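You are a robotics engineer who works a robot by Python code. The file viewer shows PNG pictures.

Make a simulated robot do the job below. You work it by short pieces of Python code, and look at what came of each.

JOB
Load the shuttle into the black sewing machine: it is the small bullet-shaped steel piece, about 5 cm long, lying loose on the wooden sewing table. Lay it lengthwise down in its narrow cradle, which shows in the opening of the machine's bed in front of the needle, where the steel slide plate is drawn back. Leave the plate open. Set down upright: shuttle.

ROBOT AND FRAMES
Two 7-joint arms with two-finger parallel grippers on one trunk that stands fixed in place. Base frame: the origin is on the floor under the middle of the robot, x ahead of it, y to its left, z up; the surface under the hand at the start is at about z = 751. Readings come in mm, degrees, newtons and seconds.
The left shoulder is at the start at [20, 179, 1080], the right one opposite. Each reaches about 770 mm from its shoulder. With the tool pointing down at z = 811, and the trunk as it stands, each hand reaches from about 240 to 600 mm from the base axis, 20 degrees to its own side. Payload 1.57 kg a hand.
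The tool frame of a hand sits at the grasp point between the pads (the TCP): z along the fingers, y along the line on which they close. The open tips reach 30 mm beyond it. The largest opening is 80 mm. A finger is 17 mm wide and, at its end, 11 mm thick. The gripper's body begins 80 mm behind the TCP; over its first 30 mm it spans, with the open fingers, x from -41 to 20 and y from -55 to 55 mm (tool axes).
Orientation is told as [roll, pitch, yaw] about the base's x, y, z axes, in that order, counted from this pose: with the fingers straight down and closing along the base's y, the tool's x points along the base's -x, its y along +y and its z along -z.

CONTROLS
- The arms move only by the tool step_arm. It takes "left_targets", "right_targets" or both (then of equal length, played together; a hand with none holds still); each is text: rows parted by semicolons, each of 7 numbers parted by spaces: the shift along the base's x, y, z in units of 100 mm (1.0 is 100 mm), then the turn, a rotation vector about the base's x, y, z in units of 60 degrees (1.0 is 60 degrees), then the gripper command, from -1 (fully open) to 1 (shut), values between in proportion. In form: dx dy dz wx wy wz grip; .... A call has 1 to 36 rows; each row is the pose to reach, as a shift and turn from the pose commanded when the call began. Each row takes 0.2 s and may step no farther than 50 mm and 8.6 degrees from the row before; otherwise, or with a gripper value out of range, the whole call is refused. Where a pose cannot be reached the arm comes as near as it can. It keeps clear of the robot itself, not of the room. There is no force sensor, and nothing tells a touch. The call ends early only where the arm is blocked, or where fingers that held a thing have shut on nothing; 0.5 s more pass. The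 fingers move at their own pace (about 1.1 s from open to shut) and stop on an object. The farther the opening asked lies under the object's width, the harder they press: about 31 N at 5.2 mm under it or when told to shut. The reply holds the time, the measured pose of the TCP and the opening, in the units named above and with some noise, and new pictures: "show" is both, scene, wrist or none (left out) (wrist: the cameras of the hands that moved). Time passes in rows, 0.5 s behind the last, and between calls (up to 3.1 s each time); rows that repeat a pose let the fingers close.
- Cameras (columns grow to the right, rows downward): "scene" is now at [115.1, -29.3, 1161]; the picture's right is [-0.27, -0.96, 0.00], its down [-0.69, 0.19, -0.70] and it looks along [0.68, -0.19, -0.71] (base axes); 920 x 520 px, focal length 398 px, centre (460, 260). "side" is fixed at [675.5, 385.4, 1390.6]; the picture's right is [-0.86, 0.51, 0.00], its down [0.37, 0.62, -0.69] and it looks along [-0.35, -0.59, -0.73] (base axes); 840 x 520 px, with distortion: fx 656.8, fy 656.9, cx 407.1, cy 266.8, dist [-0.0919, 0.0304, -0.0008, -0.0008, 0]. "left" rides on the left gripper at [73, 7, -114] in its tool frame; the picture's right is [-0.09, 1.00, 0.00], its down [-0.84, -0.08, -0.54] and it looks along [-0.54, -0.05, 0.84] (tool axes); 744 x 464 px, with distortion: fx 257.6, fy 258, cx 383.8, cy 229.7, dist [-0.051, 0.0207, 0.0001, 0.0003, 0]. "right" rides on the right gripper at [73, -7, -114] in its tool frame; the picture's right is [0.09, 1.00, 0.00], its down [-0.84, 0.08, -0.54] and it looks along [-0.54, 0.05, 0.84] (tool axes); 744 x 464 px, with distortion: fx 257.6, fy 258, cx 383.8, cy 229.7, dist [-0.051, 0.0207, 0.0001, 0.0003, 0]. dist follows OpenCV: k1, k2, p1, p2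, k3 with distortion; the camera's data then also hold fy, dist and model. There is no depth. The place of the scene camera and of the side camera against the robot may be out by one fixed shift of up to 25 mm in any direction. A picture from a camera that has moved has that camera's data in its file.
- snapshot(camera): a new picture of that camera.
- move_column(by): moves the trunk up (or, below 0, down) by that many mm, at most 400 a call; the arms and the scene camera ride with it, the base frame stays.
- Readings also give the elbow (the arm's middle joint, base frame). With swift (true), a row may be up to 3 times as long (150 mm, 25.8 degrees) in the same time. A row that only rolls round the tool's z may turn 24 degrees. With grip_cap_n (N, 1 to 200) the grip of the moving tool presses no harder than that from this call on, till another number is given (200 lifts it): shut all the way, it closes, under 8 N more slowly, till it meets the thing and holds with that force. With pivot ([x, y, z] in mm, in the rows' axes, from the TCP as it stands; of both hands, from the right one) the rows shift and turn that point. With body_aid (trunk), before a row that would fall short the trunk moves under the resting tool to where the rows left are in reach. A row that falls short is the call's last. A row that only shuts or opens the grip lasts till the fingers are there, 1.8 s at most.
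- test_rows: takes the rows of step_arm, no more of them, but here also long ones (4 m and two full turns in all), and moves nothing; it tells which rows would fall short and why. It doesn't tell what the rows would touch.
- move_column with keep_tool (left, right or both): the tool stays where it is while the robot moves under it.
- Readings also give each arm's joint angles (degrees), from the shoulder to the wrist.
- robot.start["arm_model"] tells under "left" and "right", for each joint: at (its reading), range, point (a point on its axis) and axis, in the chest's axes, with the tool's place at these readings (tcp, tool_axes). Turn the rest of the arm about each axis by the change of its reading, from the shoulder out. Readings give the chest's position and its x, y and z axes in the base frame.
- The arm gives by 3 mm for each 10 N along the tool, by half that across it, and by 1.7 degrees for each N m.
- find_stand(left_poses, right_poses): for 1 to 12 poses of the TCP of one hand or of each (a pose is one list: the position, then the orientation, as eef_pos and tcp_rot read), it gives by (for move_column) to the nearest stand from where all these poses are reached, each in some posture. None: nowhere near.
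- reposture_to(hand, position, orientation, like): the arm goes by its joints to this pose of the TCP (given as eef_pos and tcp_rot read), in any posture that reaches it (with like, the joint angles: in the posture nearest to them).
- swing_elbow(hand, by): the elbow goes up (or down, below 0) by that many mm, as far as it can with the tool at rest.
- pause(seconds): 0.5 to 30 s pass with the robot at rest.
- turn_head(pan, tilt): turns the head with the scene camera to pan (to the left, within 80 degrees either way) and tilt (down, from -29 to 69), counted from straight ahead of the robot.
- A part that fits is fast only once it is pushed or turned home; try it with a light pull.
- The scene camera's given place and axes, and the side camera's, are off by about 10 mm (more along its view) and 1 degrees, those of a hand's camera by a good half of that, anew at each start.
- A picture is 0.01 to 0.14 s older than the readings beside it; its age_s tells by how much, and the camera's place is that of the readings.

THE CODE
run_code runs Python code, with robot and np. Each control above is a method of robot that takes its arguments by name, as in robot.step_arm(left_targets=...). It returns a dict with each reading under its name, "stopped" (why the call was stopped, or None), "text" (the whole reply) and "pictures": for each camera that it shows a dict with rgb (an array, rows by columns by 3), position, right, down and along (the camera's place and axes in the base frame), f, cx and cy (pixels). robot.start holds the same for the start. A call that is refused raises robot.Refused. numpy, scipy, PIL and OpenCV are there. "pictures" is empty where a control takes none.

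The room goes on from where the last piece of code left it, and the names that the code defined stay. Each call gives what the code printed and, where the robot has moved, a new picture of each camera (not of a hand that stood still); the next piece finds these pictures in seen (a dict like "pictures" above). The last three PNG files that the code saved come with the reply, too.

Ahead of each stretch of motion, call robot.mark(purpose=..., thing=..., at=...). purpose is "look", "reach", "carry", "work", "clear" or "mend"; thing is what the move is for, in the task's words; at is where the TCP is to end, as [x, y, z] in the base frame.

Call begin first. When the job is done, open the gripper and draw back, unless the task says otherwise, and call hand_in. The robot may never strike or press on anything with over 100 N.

Request:
begin()

```text
The code runs in /workdir/runs/start0.
clock: 0.0
left_eef_pos: [473.0, 212.9, 986.6]
left_tcp_rot: [0.0, 0.0, 0.0]
left_grip_width: 79.8
left_joint angles: [88.1, 38.7, -62.8, 78.8, 82.9, -115.2, 38.1]
left_elbow: [264.2, 343.3, 1084.1]
right_eef_pos: [418.5, -133.0, 1060.7]
right_tcp_rot: [0.1, 0.1, -0.1]
right_grip_width: 80.1
right_joint angles: [104.3, 34.5, -73.0, 87.6, 101.8, -115.2, 57.5]
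right_elbow: [265.1, -321.2, 1150.5]
trunk travel left (down, up): [-133.0, 437.0]
chest position: [0.5, 1.2, 1079.8]
chest axes: [[1.0, 0.0, 0.0], [0.0, 1.0, 0.0], [0.0, 0.0, 1.0]]
head pan, tilt: [-15.6, 45.5]
at 0 s; pictures: scene, right, left, side
```

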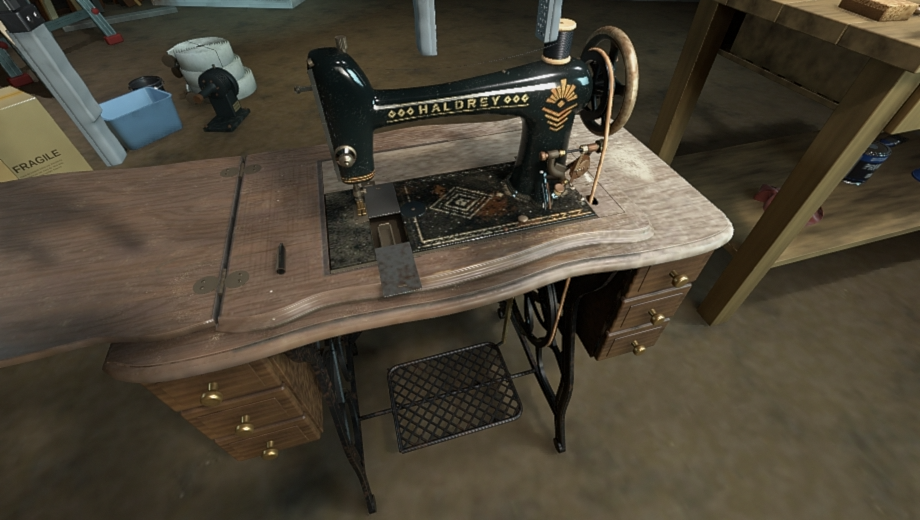

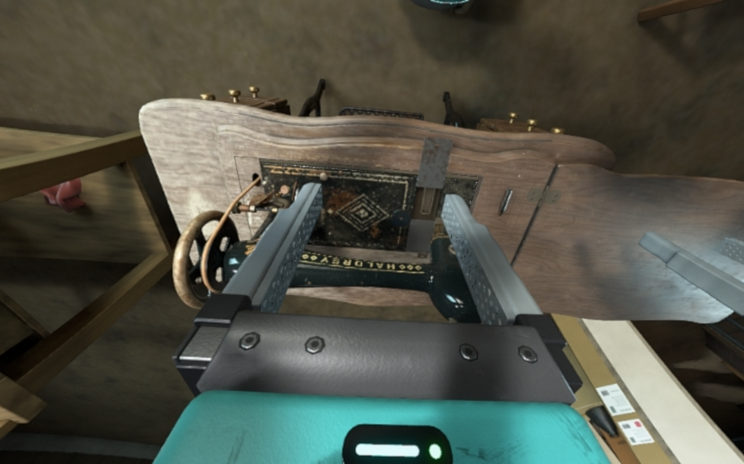

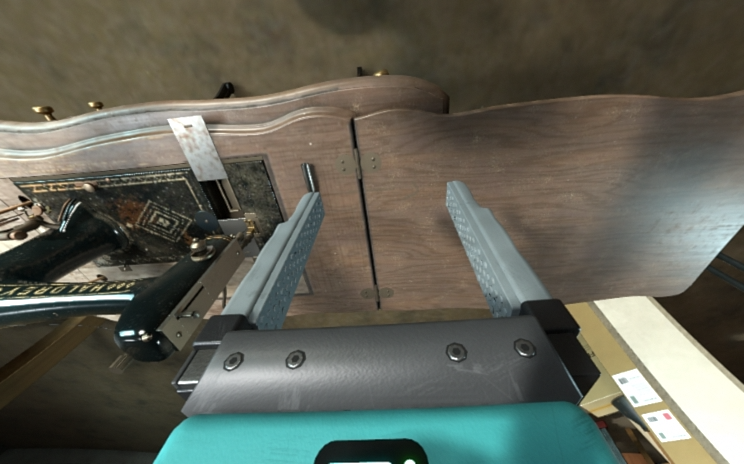

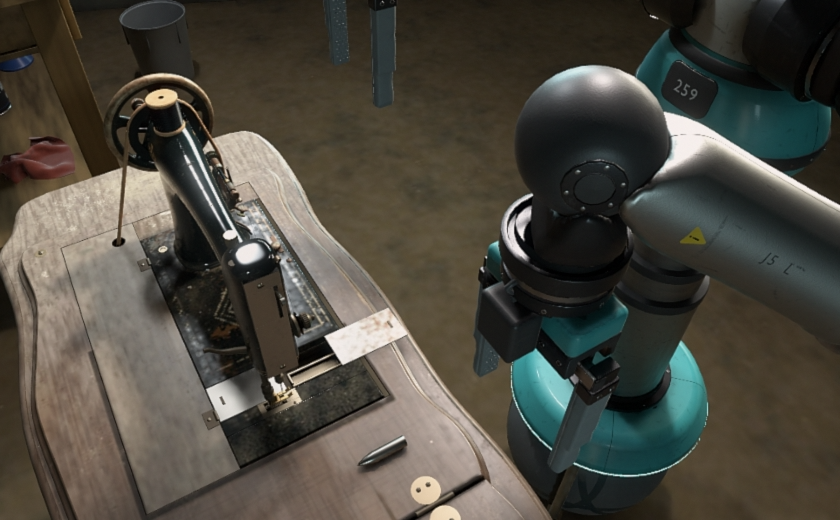

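```python
import cv2, numpy as np
from PIL import Image
S=robot.start
print(S.keys())
P=S['pictures']
for k,v in P.items():
    print(k,{a:(b if a!='rgb' else b.shape) for a,b in v.items()})
print(S['arm_model'])
def crop(p,x0,y0,x1,y1,s,name):
    im=Image.fromarray(np.asarray(p['rgb']).astype(np.uint8)).crop((x0,y0,x1,y1)).resize((int((x1-x0)*s),int((y1-y0)*s)),Image.BICUBIC)
    im.save(name)
crop(P['scene'],250,160,450,310,6,'a.png')
crop(P['side'],240,290,440,490,5,'b.png')
crop(P['left'],150,100,350,260,6,'c.png')
```

```text
dict_keys(['stopped', 'text', 'clock', 'left_eef_pos', 'left_tcp_rot', 'left_grip_width', 'left_joint angles', 'left_elbow', 'right_eef_pos', 'right_tcp_rot', 'right_grip_width', 'right_joint angles', 'right_elbow', 'trunk travel left (down, up)', 'chest position', 'chest axes', 'head pan, tilt', 'pictures', 'arm_model'])
scene {'position': array([ 115.1,  -29.3, 1161. ]), 'right': array([-0.2682, -0.9634,  0.    ]), 'down': array([-0.6866,  0.1912, -0.7014]), 'along': array([ 0.6757, -0.1881, -0.7128]), 'f': 397.9, 'cx': 460.0, 'cy': 260.0, 'age_s': 0.098, 'rgb': (520, 920, 3)}
right {'position': array([ 346.3, -140.7, 1174.5]), 'right': array([-9.340e-02,  9.957e-01, -8.000e-04]), 'down': array([0.8366, 0.0788, 0.5421]), 'along': array([ 0.5398,  0.0499, -0.8403]), 'f': 257.6, 'cx': 383.8, 'cy': 229.7, 'fy': 258.0, 'dist': array([-0.051 ,  0.0207,  0.0001,  0.0003,  0.    ]), 'model': 'radial', 'age_s': 0.088, 'rgb': (464, 744, 3)}
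left {'position': array([ 399.9,  221.3, 1099.7]), 'right': array([ 9.200e-02,  9.958e-01, -6.000e-04]), 'down': array([ 0.8368, -0.0769,  0.5421]), 'along': array([ 0.5398, -0.0503, -0.8403]), 'f': 257.6, 'cx': 383.8, 'cy': 229.7, 'fy': 258.0, 'dist': array([-0.051 ,  0.0207,  0.0001,  0.0003,  0.    ]), 'model': 'radial', 'age_s': 0.109, 'rgb': (464, 744, 3)}
side {'position': array([ 675.5,  385.4, 1390.6]), 'right': array([-0.8608,  0.5089,  0.    ]), 'down': array([ 0.3691,  0.6244, -0.6884]), 'along': array([-0.3503, -0.5926, -0.7254]), 'f': 656.8, 'cx': 407.1, 'cy': 266.8, 'fy': 656.9, 'dist': array([-0.0919,  0.0304, -0.0008, -0.0008,  0.    ]), 'model': 'radial', 'age_s': 0.108, 'rgb': (520, 840, 3)}
{'left': {'at': [88.09, 38.73, -62.77, 78.76, 82.95, -115.17, 38.09], 'range': [[-66.0, 170.0], [-23.0, 147.0], [-147.0, 147.0], [2.0, 144.0], [-164.0, 164.0], [-115.0, 115.0], [-172.0, 172.0]], 'point': [[20.0, 113.2, 0.0], [20.0, 179.2, 0.0], [88.1, 233.9, -2.3], [263.2, 341.8, 4.8], [343.0, 315.0, 38.3], [473.2, 212.9, 116.0], [473.2, 212.9, 61.0]], 'axis': [[0.0, -1.0, 0.0], [0.0334, 0.0, 0.9994], [-0.7796, -0.6257, 0.026], [0.2565, -0.357, -0.8982], [-0.7123, 0.5584, -0.4253], [-0.6169, -0.7871, -0.0001], [-0.0001, -0.0001, 1.0]], 'slides': [False, False, False, False, False, False, False], 'tcp': [473.2, 212.9, -94.0], 'tool_axes': [[-1.0, 0.0, -0.0001], [0.0, 1.0, 0.0001], [0.0001, 0.0001, -1.0]]}, 'right': {'at': [104.27, 34.47, -72.99, 87.58, 101.81, -115.17, 57.49], 'range': [[-66.0, 170.0], [-23.0, 147.0], [-147.0, 147.0], [2.0, 144.0], [-164.0, 164.0], [-115.0, 115.0], [-172.0, 172.0]], 'point': [[20.0, -113.2, 0.0], [20.0, -179.2, 0.0], [89.8, -228.7, 17.7], [265.5, -321.7, 71.0], [329.3, -272.9, 112.8], [418.1, -133.3, 190.5], [418.1, -133.4, 135.5]],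 'axis': [[0.0, -1.0, 0.0], [0.2464, 0.0, -0.9692], [0.799, -0.5659, 0.2032], [-0.3961, -0.2412, 0.8859], [0.4857, 0.7638, 0.4251], [0.8438, -0.5367, 0.0002], [0.0001, -0.0002, -1.0]], 'slides': [False, False, False, False, False, False, False], 'tcp': [418.1, -133.4, -19.5], 'tool_axes': [[-1.0, -0.0009, -0.0001], [-0.0009, 1.0, -0.0002], [0.0001, -0.0002, -1.0]]}}
at 0 s; pictures: a.png, b.png, c.png
```

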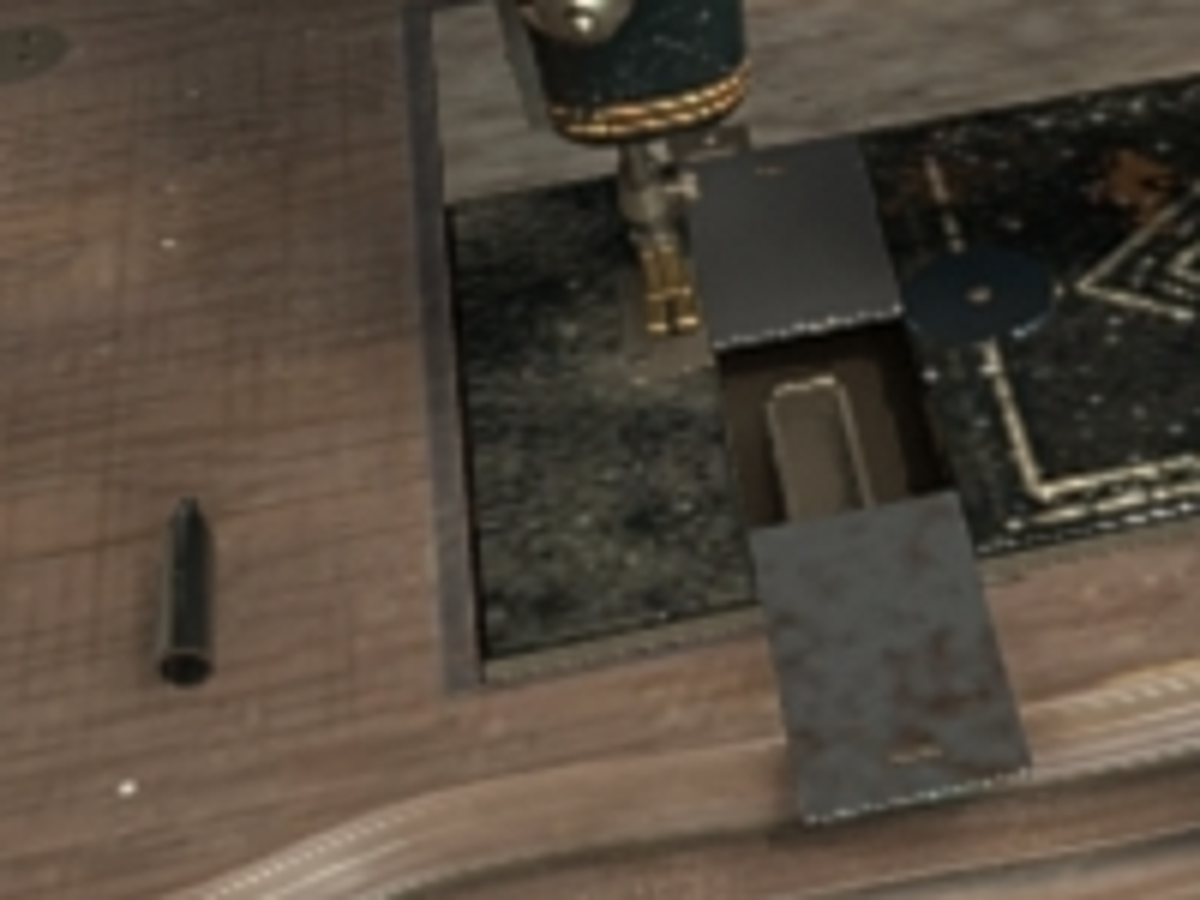

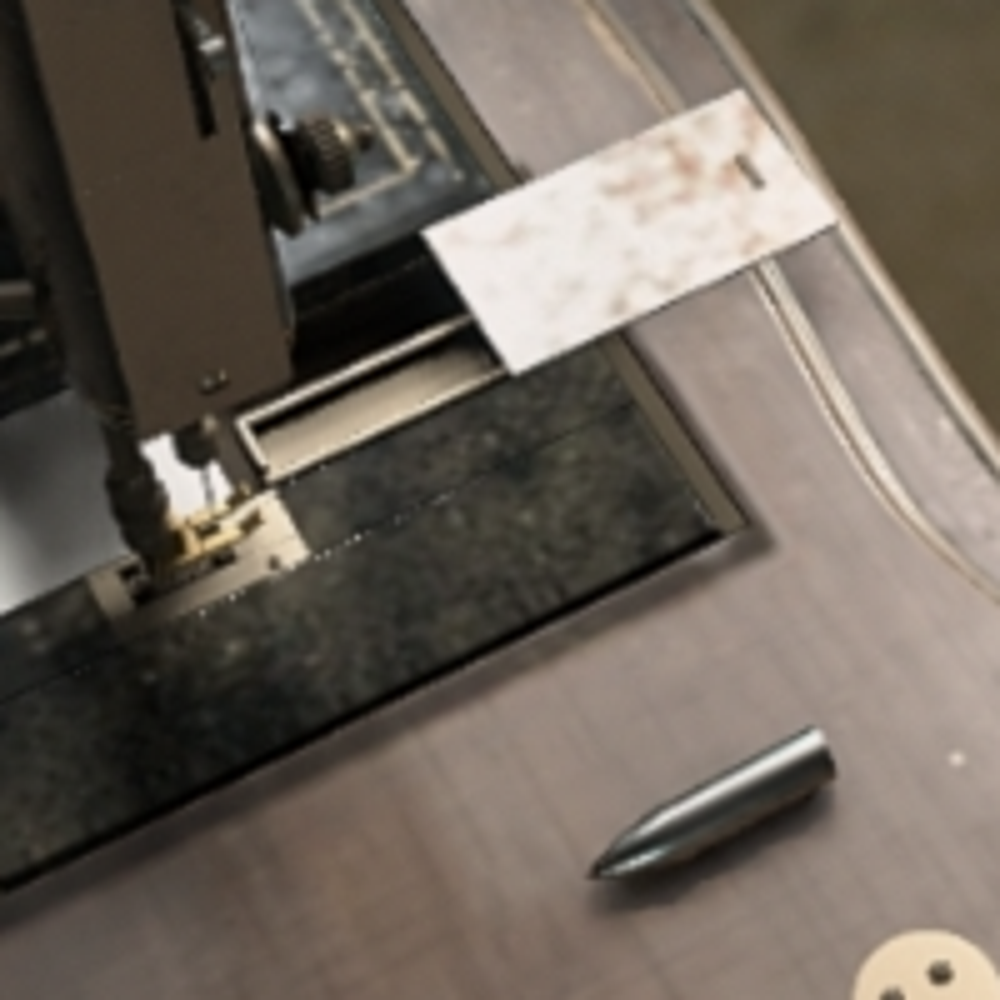

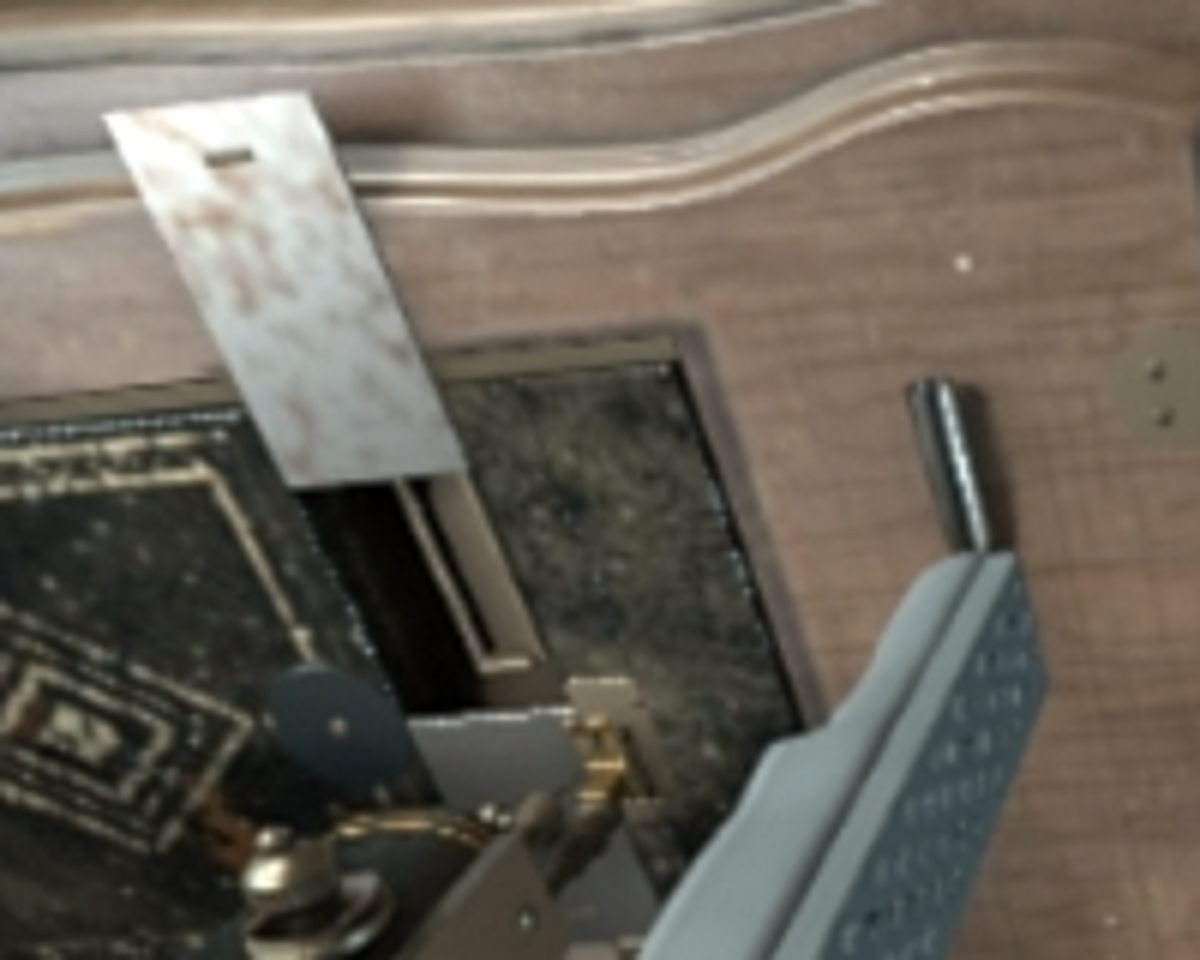

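```python
def avg(cam,n=6):
    L=[robot.snapshot(camera=cam)['pictures'][cam] for _ in range(n)]
    p=dict(L[-1]); p['rgb']=np.mean([l['rgb'].astype(float) for l in L],0)
    for k in ['position','right','down','along']:
        p[k]=np.mean([l[k] for l in L],0)
    return p
A0={c:avg(c) for c in ['scene','side','left','right']}
def crop(p,x0,y0,x1,y1,s,name,gamma=1.0,grid=0):
    a=np.asarray(p['rgb']).astype(np.float32)
    a=255*(a/255)**gamma
    a=cv2.resize(a[y0:y1,x0:x1],None,fx=s,fy=s,interpolation=cv2.INTER_CUBIC)
    a=np.clip(a,0,255).astype(np.uint8).copy()
    if name: Image.fromarray(a).save(name)
    return a
crop(A0['right'],400,125,540,235,9,'a.png',0.7)
crop(A0['scene'],350,175,450,305,8,'b.png',0.7)
crop(A0['side'],260,295,420,425,8,'c.png',0.7)
```

```text
at 0 s; pictures: a.png, b.png, c.png
```

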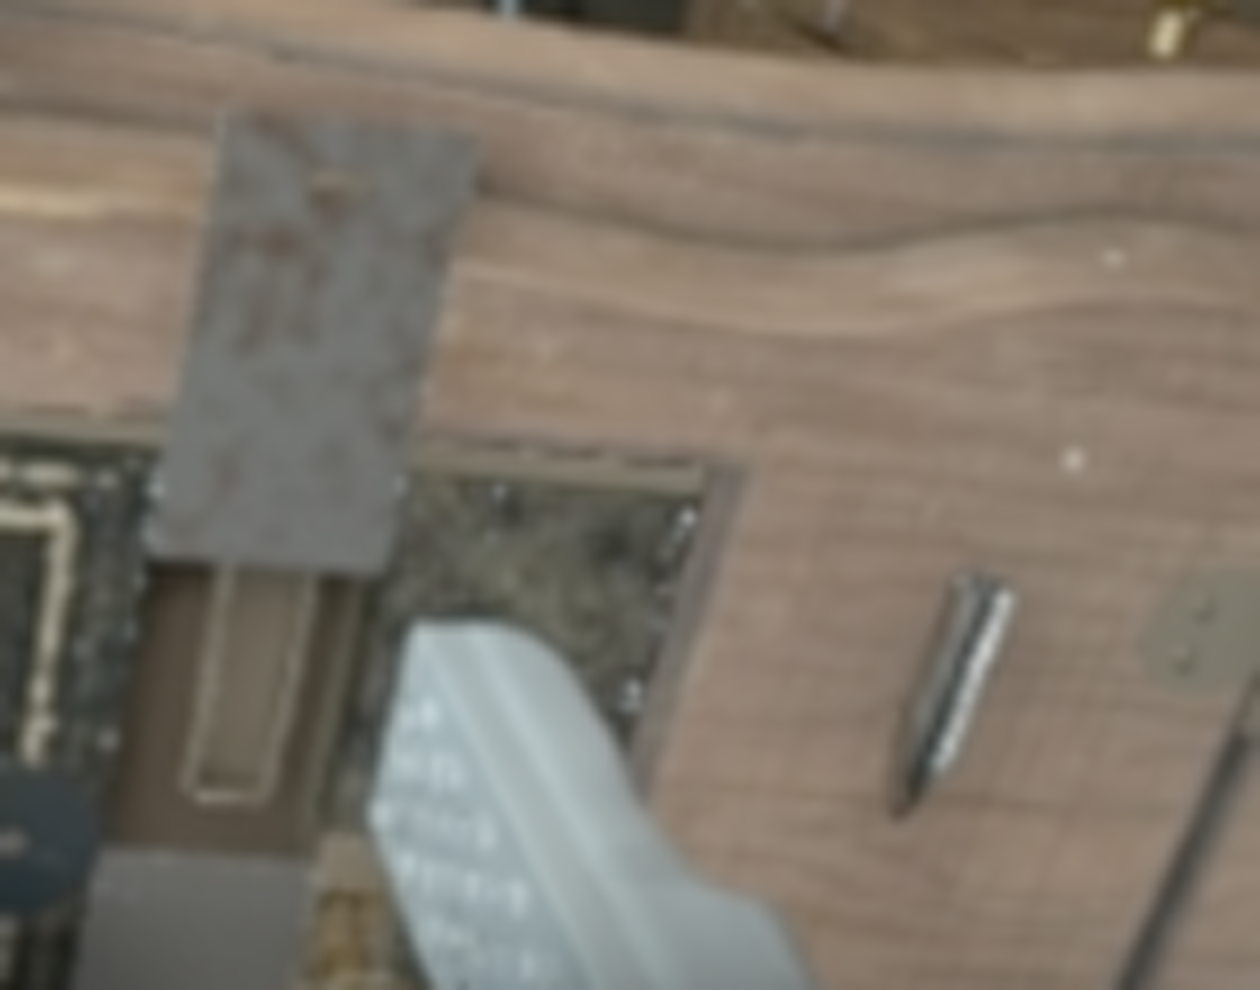

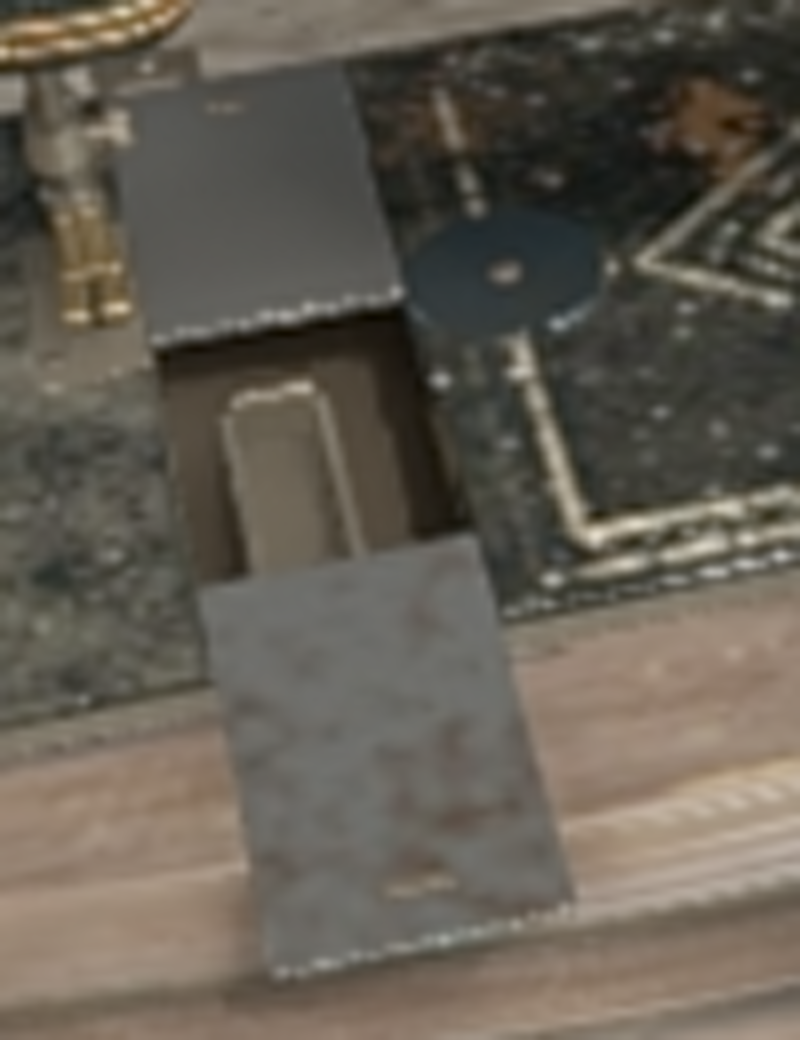

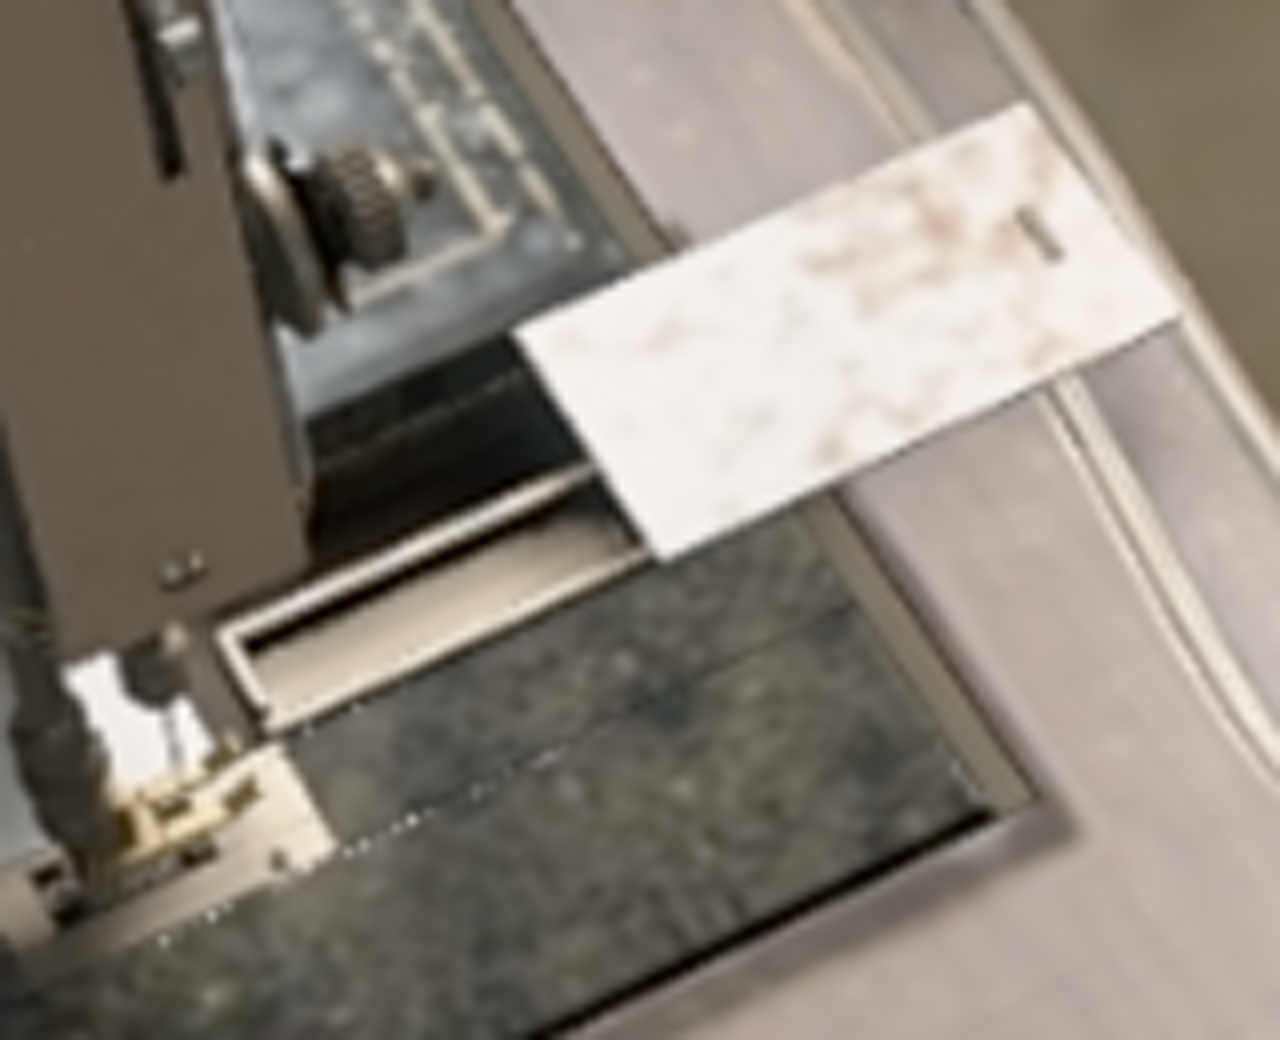

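```python
crop(A0['left'],160,105,330,245,8,'a.png',0.7)
crop(A0['scene'],185,150,345,310,7,'b.png',0.7)
crop(A0['side'],340,400,480,520,9,'c.png',0.8)
```

```text
at 0 s; pictures: a.png, b.png, c.png
```

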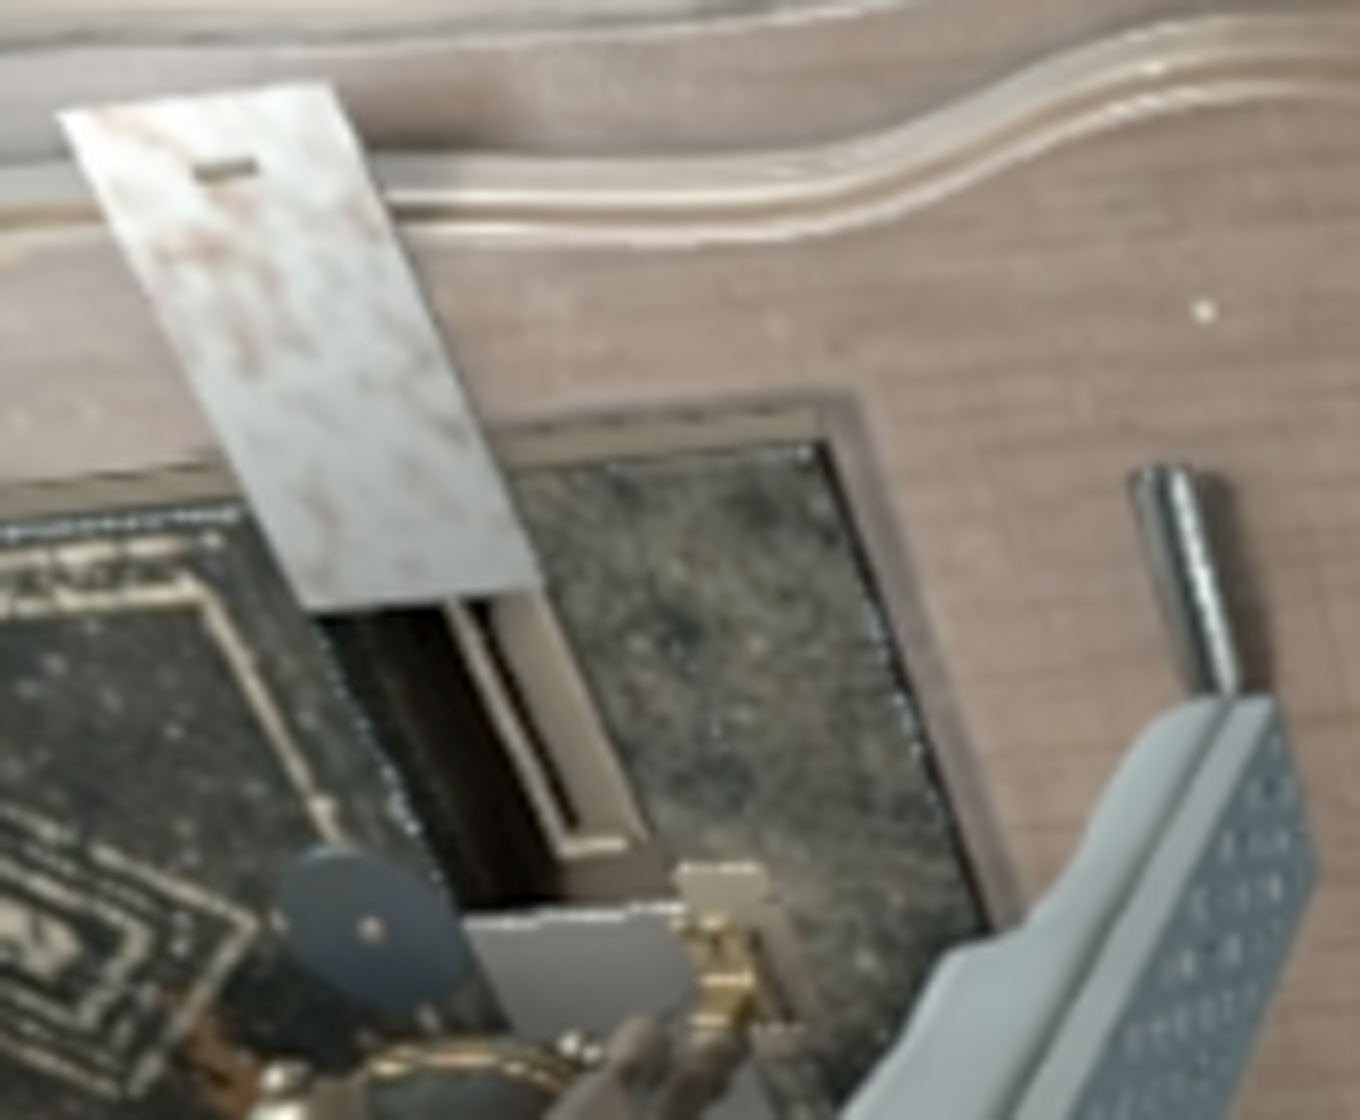

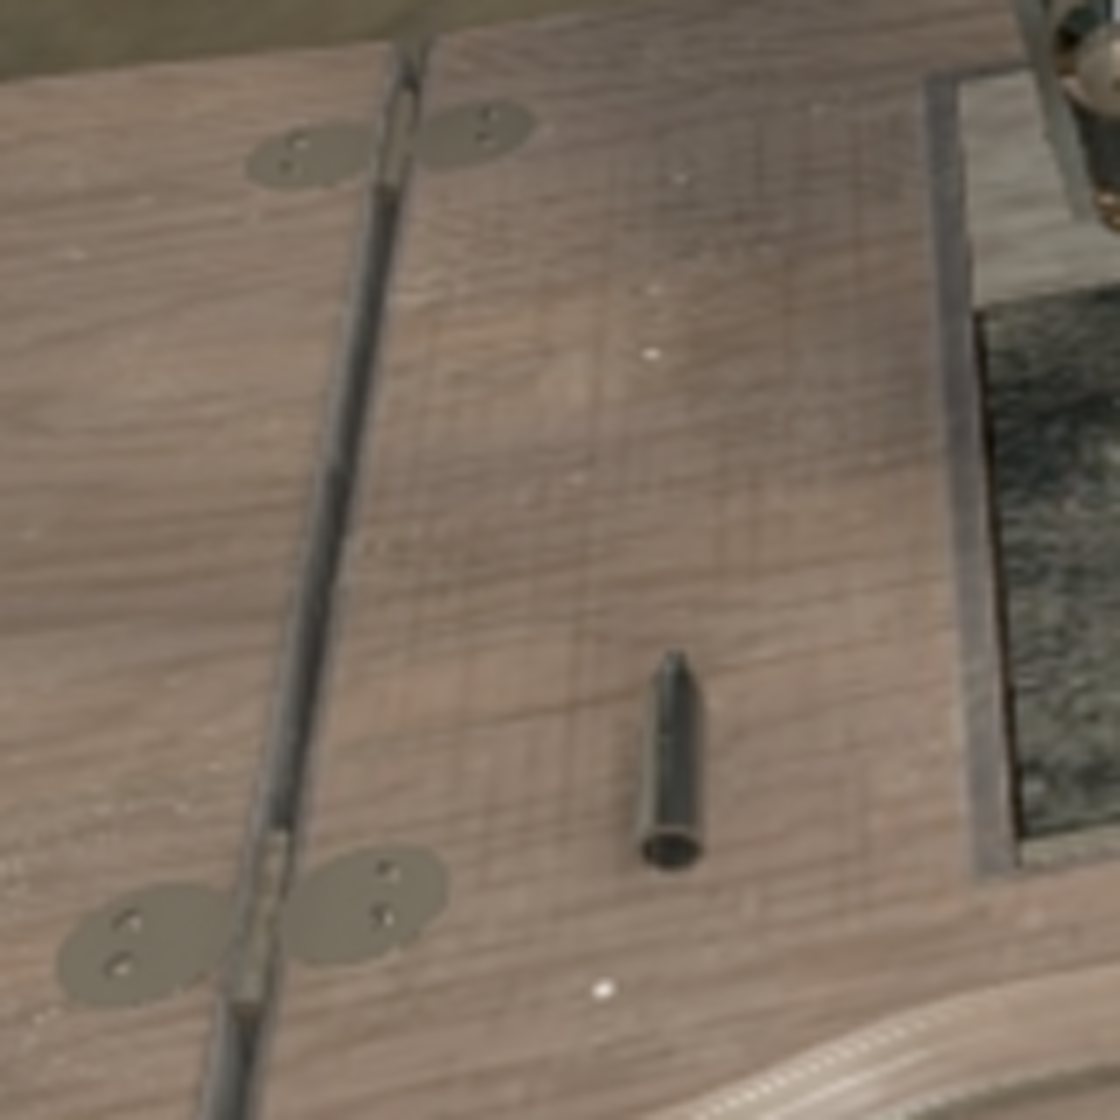

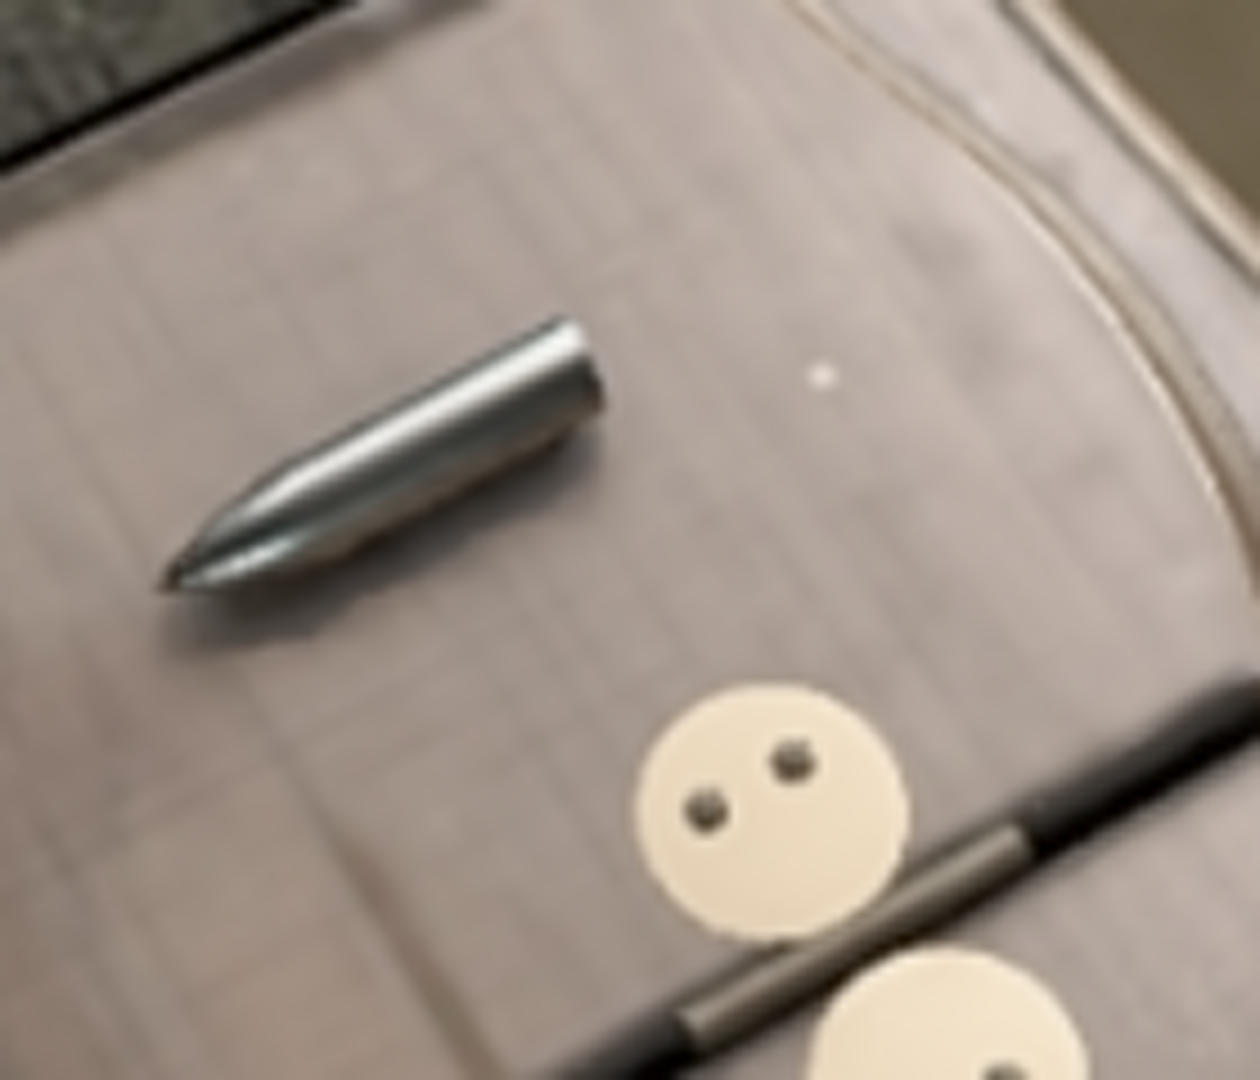

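```python
crop(A0['left'],100,190,290,380,6,'a.png',0.7)
crop(A0['scene'],280,25,430,235,5,'b.png',0.7)
crop(A0['side'],190,220,350,430,5,'c.png',0.7)
```

```text
at 0 s; pictures: a.png, b.png, c.png
```

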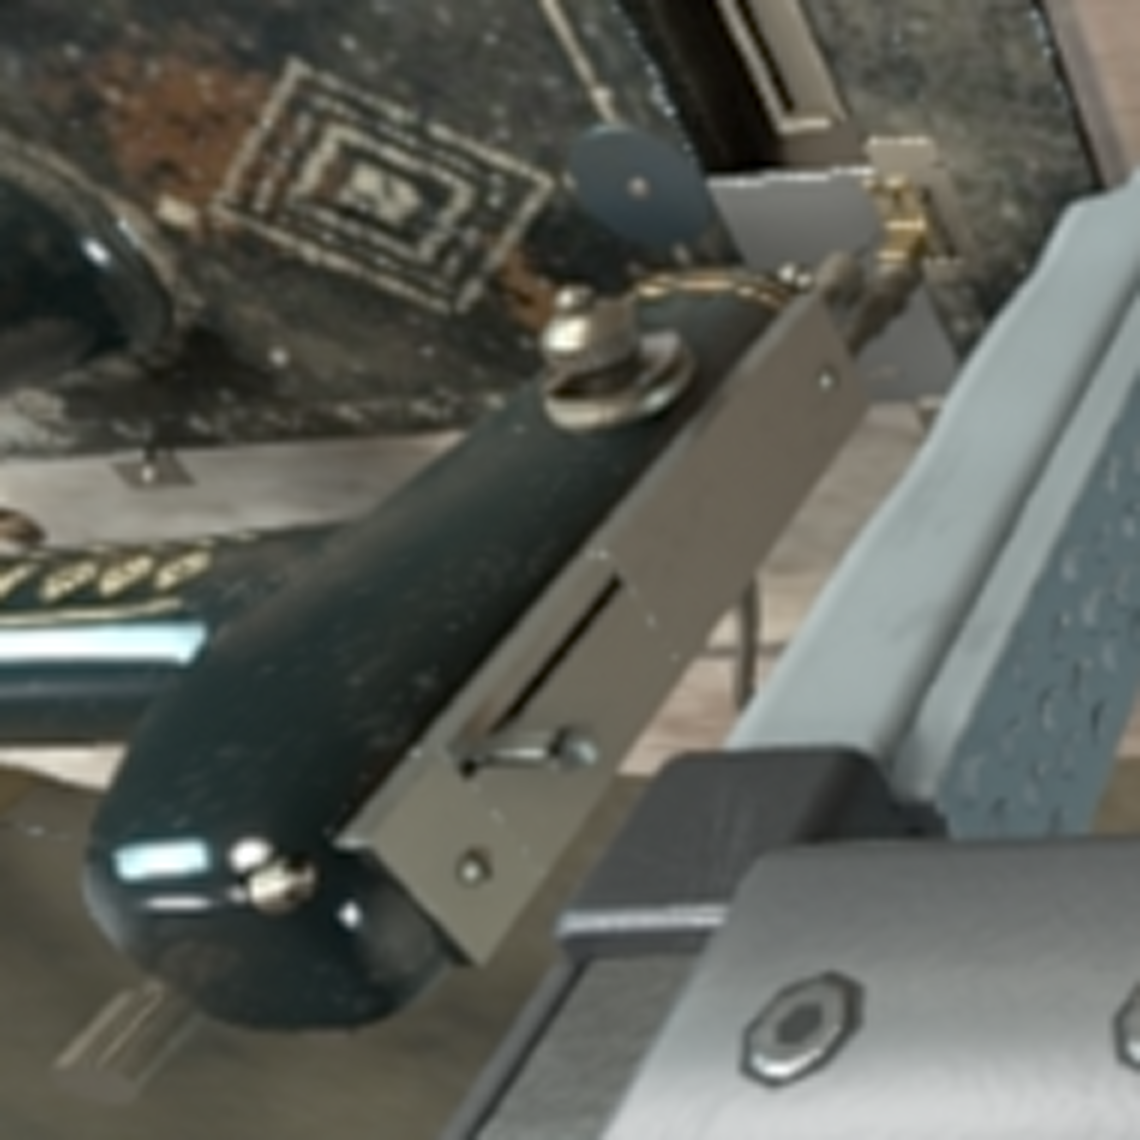

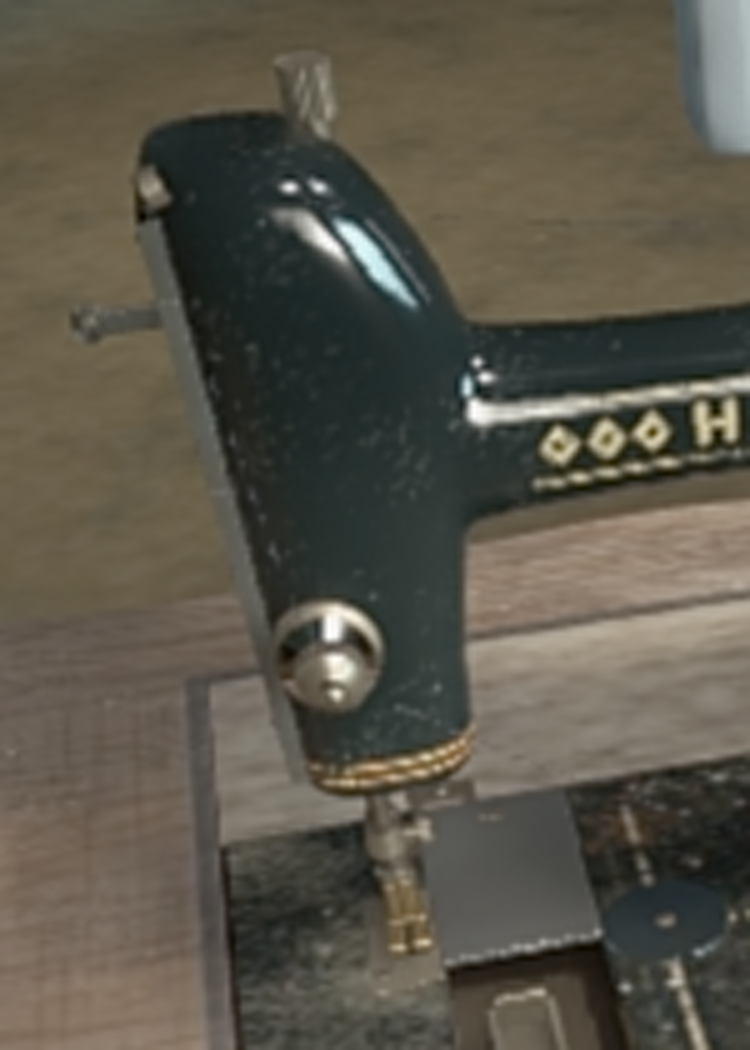

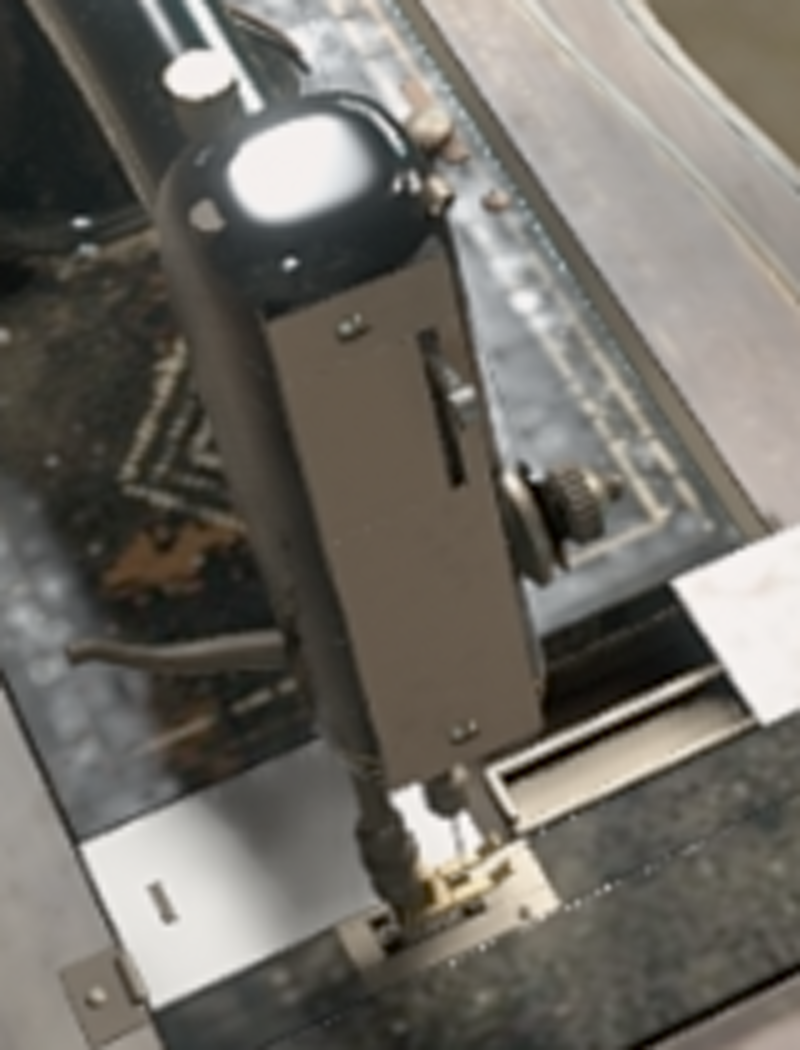

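```python
from scipy.optimize import least_squares
from scipy.spatial.transform import Rotation as Rot
def camR(p):
    R=np.array([p['right'],p['down'],p['along']]).T
    u,s,vt=np.linalg.svd(R); return u@vt
def corr(p,c):
    R=camR(p)
    return np.array(p['position'])+R@c[:3], R@Rot.from_rotvec(np.radians(c[3:])).as_matrix()
def proj(p,X,c=np.zeros(6)):
    C,R=corr(p,c); q=(np.atleast_2d(X)-C)@R
    x=q[:,0]/q[:,2]; y=q[:,1]/q[:,2]
    if 'dist' in p:
        k1,k2,p1,p2,k3=p['dist']; r2=x*x+y*y; d=1+k1*r2+k2*r2**2+k3*r2**3
        x,y=x*d+2*p1*x*y+p2*(r2+2*x*x), y*d+p1*(r2+2*y*y)+2*p2*x*y
    return np.stack([p['f']*x+p['cx'],p.get('fy',p['f'])*y+p['cy']],1).squeeze()
def ray(p,uv,c=np.zeros(6)):
    C,R=corr(p,c)
    K=np.array([[p['f'],0,p['cx']],[0,p.get('fy',p['f']),p['cy']],[0,0,1.]])
    xy=cv2.undistortPoints(np.array([[uv]],float),K,np.array(p.get('dist',np.zeros(5)))).ravel()
    d=R@np.array([xy[0],xy[1],1]); return C,d/np.linalg.norm(d)
def onz(p,uv,z,c=np.zeros(6)):
    C,d=ray(p,uv,c); return C+d*(z-C[2])/d[2]
V={'scene0':('scene',A0['scene']),'side0':('side',A0['side']),'left0':('left',A0['left']),'right0':('right',A0['right'])}
OBS={}
def add(v,x0,y0,s,**pts):
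    for n,(a,b) in pts.items(): OBS.setdefault(n,{})[v]=np.array([x0+a/s,y0+b/s])
add('scene0',350,175,8,FL=(274,976),FR=(576,904),BL=(199,590),BR=(477,533),RL=(154,343),RR=(404,293),disc=(505,272),cFR=(321,380),cFL=(220,398),gold=(588,541),dia=(638,263),slot=(420,887))
add('side0',260,295,8,FR=(1027,101),FL=(1181,314),BR=(514,331),BL=(665,560),cFR=(216,630),gold=(503,226),slot=(1038,235))
add('right0',400,125,9,FR=(222,113),FL=(483,135),BR=(145,555),BL=(385,572),RR=(98,848),RL=(314,858),cFR=(184,801),cFL=(268,806),speck=(1073,459),tip=(898,818),gold=(66,518),h1=(1203,610),h2=(1184,659),butt=(987,583))
add('left0',160,105,8,FR=(57,112),FL=(329,82),BR=(306,610),BL=(543,585),RR=(464,917),disc=(371,929),cFR=(557,859),speck=(1204,310),gold=(195,585),dia=(255,921),slot=(226,170),butt=(1163,478))
add('scene0',185,150,7,speck=(603,989),tip=(676,649),butt=(671,849),h1=(384,915),h2=(388,868))
add('side0',340,400,9,speck=(822,376),tip=(158,588),butt=(586,362),h1=(792,761),h2=(706,811))
add('left0',100,190,6,knob=(572,292),fpTF=(362,846),fpTB=(478,968),scrT=(472,868),scrB=(826,378),fpBF=(820,295),take=(580,750),guide=(280,885))
add('side0',190,220,5,knob=(620,488),fpTF=(444,258),fpTB=(269,325),scrT=(351,326),scrB=(463,731),fpBF=(541,730),take=(461,400),guide=(438,195),RBR=(81,848))
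add('scene0',280,25,5,knob=(334,696),fpTF=(138,224),take=(86,323),guide=(152,190),RBR=(565,788))
CAMS=['scene','side','left','right']
def tri(o,cs=None):
    A=np.zeros((3,3));b=np.zeros(3)
    for v,uv in o.items():
        C,d=ray(V[v][1],uv,np.zeros(6) if cs is None else cs[V[v][0]]); M=np.eye(3)-np.outer(d,d);A+=M;b+=M@C
    return np.linalg.solve(A,b)
FIX=[]  # (view,uv,X,sigma)
def BA(pr=True):
    names=[n for n in OBS if len(OBS[n])>1]
    x0=np.concatenate([np.zeros(24)]+[tri(OBS[n]) for n in names])
    def un(x): return {c:x[6*i:6*i+6] for i,c in enumerate(CAMS)},{n:x[24+3*i:27+3*i] for i,n in enumerate(names)}
    def f(x):
        cs,X=un(x); r=[]
        for c in CAMS: r+=list(cs[c]/(np.array([12,12,15,.8,.8,.8]) if c in('scene','side') else np.array([3,3,5,.4,.4,.4])))
        for v in V:
            ns=[n for n in names if v in OBS[n]]
            if ns: r+=list(((proj(V[v][1],np.array([X[n] for n in ns]),cs[V[v][0]])-np.array([OBS[n][v] for n in ns]))/0.4).ravel())
        for v,uv,Xf,sg in FIX: r+=list((proj(V[v][1],Xf,cs[V[v][0]])-uv)/sg)
        r.append((X['speck'][2]-751)/2)
        for n in ['FR','BL','BR','RR']: r.append((X[n][2]-X['FL'][2])/0.5)
        return np.array(r)
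    s=least_squares(f,x0,loss='soft_l1'); cs,X=un(s.x)
    if pr:
        for c in CAMS: print(c,cs[c].round(2))
        for n in names: print(n,X[n].round(1),{v:float(np.linalg.norm(proj(V[v][1],X[n],cs[V[v][0]])-OBS[n][v]).round(1)) for v in OBS[n]})
    return cs,X
np.set_printoptions(suppress=True)
cs,X=BA()
a=crop(A0['left'],270,165,500,260,5,None)
b=crop(A0['right'],270,165,500,260,5,None)
Image.fromarray(np.vstack([a,b])).save('a.png')
crop(A0['side'],455,230,645,490,4,'b.png',0.6)
a=crop(A0['scene'],60,100,160,180,6,None,.8); b=crop(A0['scene'],400,0,580,80,6,None,.8)
c=crop(A0['side'],310,40,420,120,6,None,.6)
Image.fromarray(np.vstack([np.hstack([a,c]),np.pad(b,((0,0),(0,180),(0,0)))])).save('c.png')
```

```text
scene [-3.86 19.33 27.63 -0.72 -0.13  0.47]
side [ 2.89 15.56 14.07 -0.18 -0.12  0.03]
left [ 0.06  1.41  0.17 -0.4  -0.09 -0.5 ]
right [-0.32 -0.44 -4.86  0.04  0.18  0.22]
FL [434.2 -18.3 753.7] {'scene0': 0.2, 'side0': 0.3, 'right0': 0.2, 'left0': 0.1}
FR [434.4 -65.  754. ] {'scene0': 0.4, 'side0': 0.2, 'right0': 0.4, 'left0': 0.2}
BL [519.6 -18.1 753.7] {'scene0': 0.1, 'side0': 0.2, 'right0': 0.3, 'left0': 0.3}
BR [520.5 -65.6 753.6] {'scene0': 0.1, 'side0': 0.1, 'right0': 0.2, 'left0': 0.2}
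RL [585.3 -18.7 754.4] {'scene0': 0.1, 'right0': 0.1}
RR [587.1 -64.8 753.7] {'scene0': 0.2, 'right0': 0.2, 'left0': 0.5}
disc [586.8 -83.7 755. ] {'scene0': 0.0, 'left0': 0.0}
cFR [579.  -46.4 744.1] {'scene0': 0.2, 'side0': 0.9, 'right0': 0.3, 'left0': 0.5}
cFL [579.3 -28.2 743.9] {'scene0': 0.1, 'right0': 0.1}
gold [513.5 -83.4 754.1] {'scene0': 0.4, 'side0': 0.3, 'right0': 0.5, 'left0': 0.1}
dia [ 583.6 -108.1  753.9] {'scene0': 0.1, 'left0': 0.1}
slot [445.4 -42.3 753.3] {'scene0': 0.1, 'side0': 0.1, 'left0': 0.1}
speck [483.7 113.5 751. ] {'right0': 0.1, 'left0': 0.4, 'scene0': 0.3, 'side0': 0.1}
tip [563.1 101.5 757.4] {'right0': 0.4, 'scene0': 0.2, 'side0': 0.5}
h1 [512.  152.3 751.6] {'right0': 0.2, 'scene0': 0.0, 'side0': 0.1}
h2 [523.2 152.5 752. ] {'right0': 0.1, 'scene0': 0.2, 'side0': 0.1}
butt [508.4 101.3 757.8] {'right0': 0.2, 'left0': 0.7, 'scene0': 0.3, 'side0': 0.2}
knob [547.6  -7.3 868.6] {'left0': 0.4, 'side0': 0.5, 'scene0': 0.8}
fpTF [576.8   9.8 967.6] {'left0': 0.2, 'side0': 1.3, 'scene0': 0.2}
fpTB [608.1  10.1 967.5] {'left0': 0.2, 'side0': 0.2}
scrT [595.  10. 959.] {'left0': 0.2, 'side0': 0.3}
scrB [592.8   9.4 838.5] {'left0': 0.1, 'side0': 0.1}
fpBF [577.6   9.5 828.2] {'left0': 0.2, 'side0': 0.1}
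take [583.5  26.  946.6] {'left0': 0.4, 'side0': 2.3, 'scene0': 0.1}
guide [574.4   4.7 975.3] {'left0': 0.2, 'side0': 0.2, 'scene0': 0.5}
RBR [666.  -66.1 752. ] {'side0': 0.1, 'scene0': 0.1}
at 0 s; pictures: a.png, b.png, c.png
```

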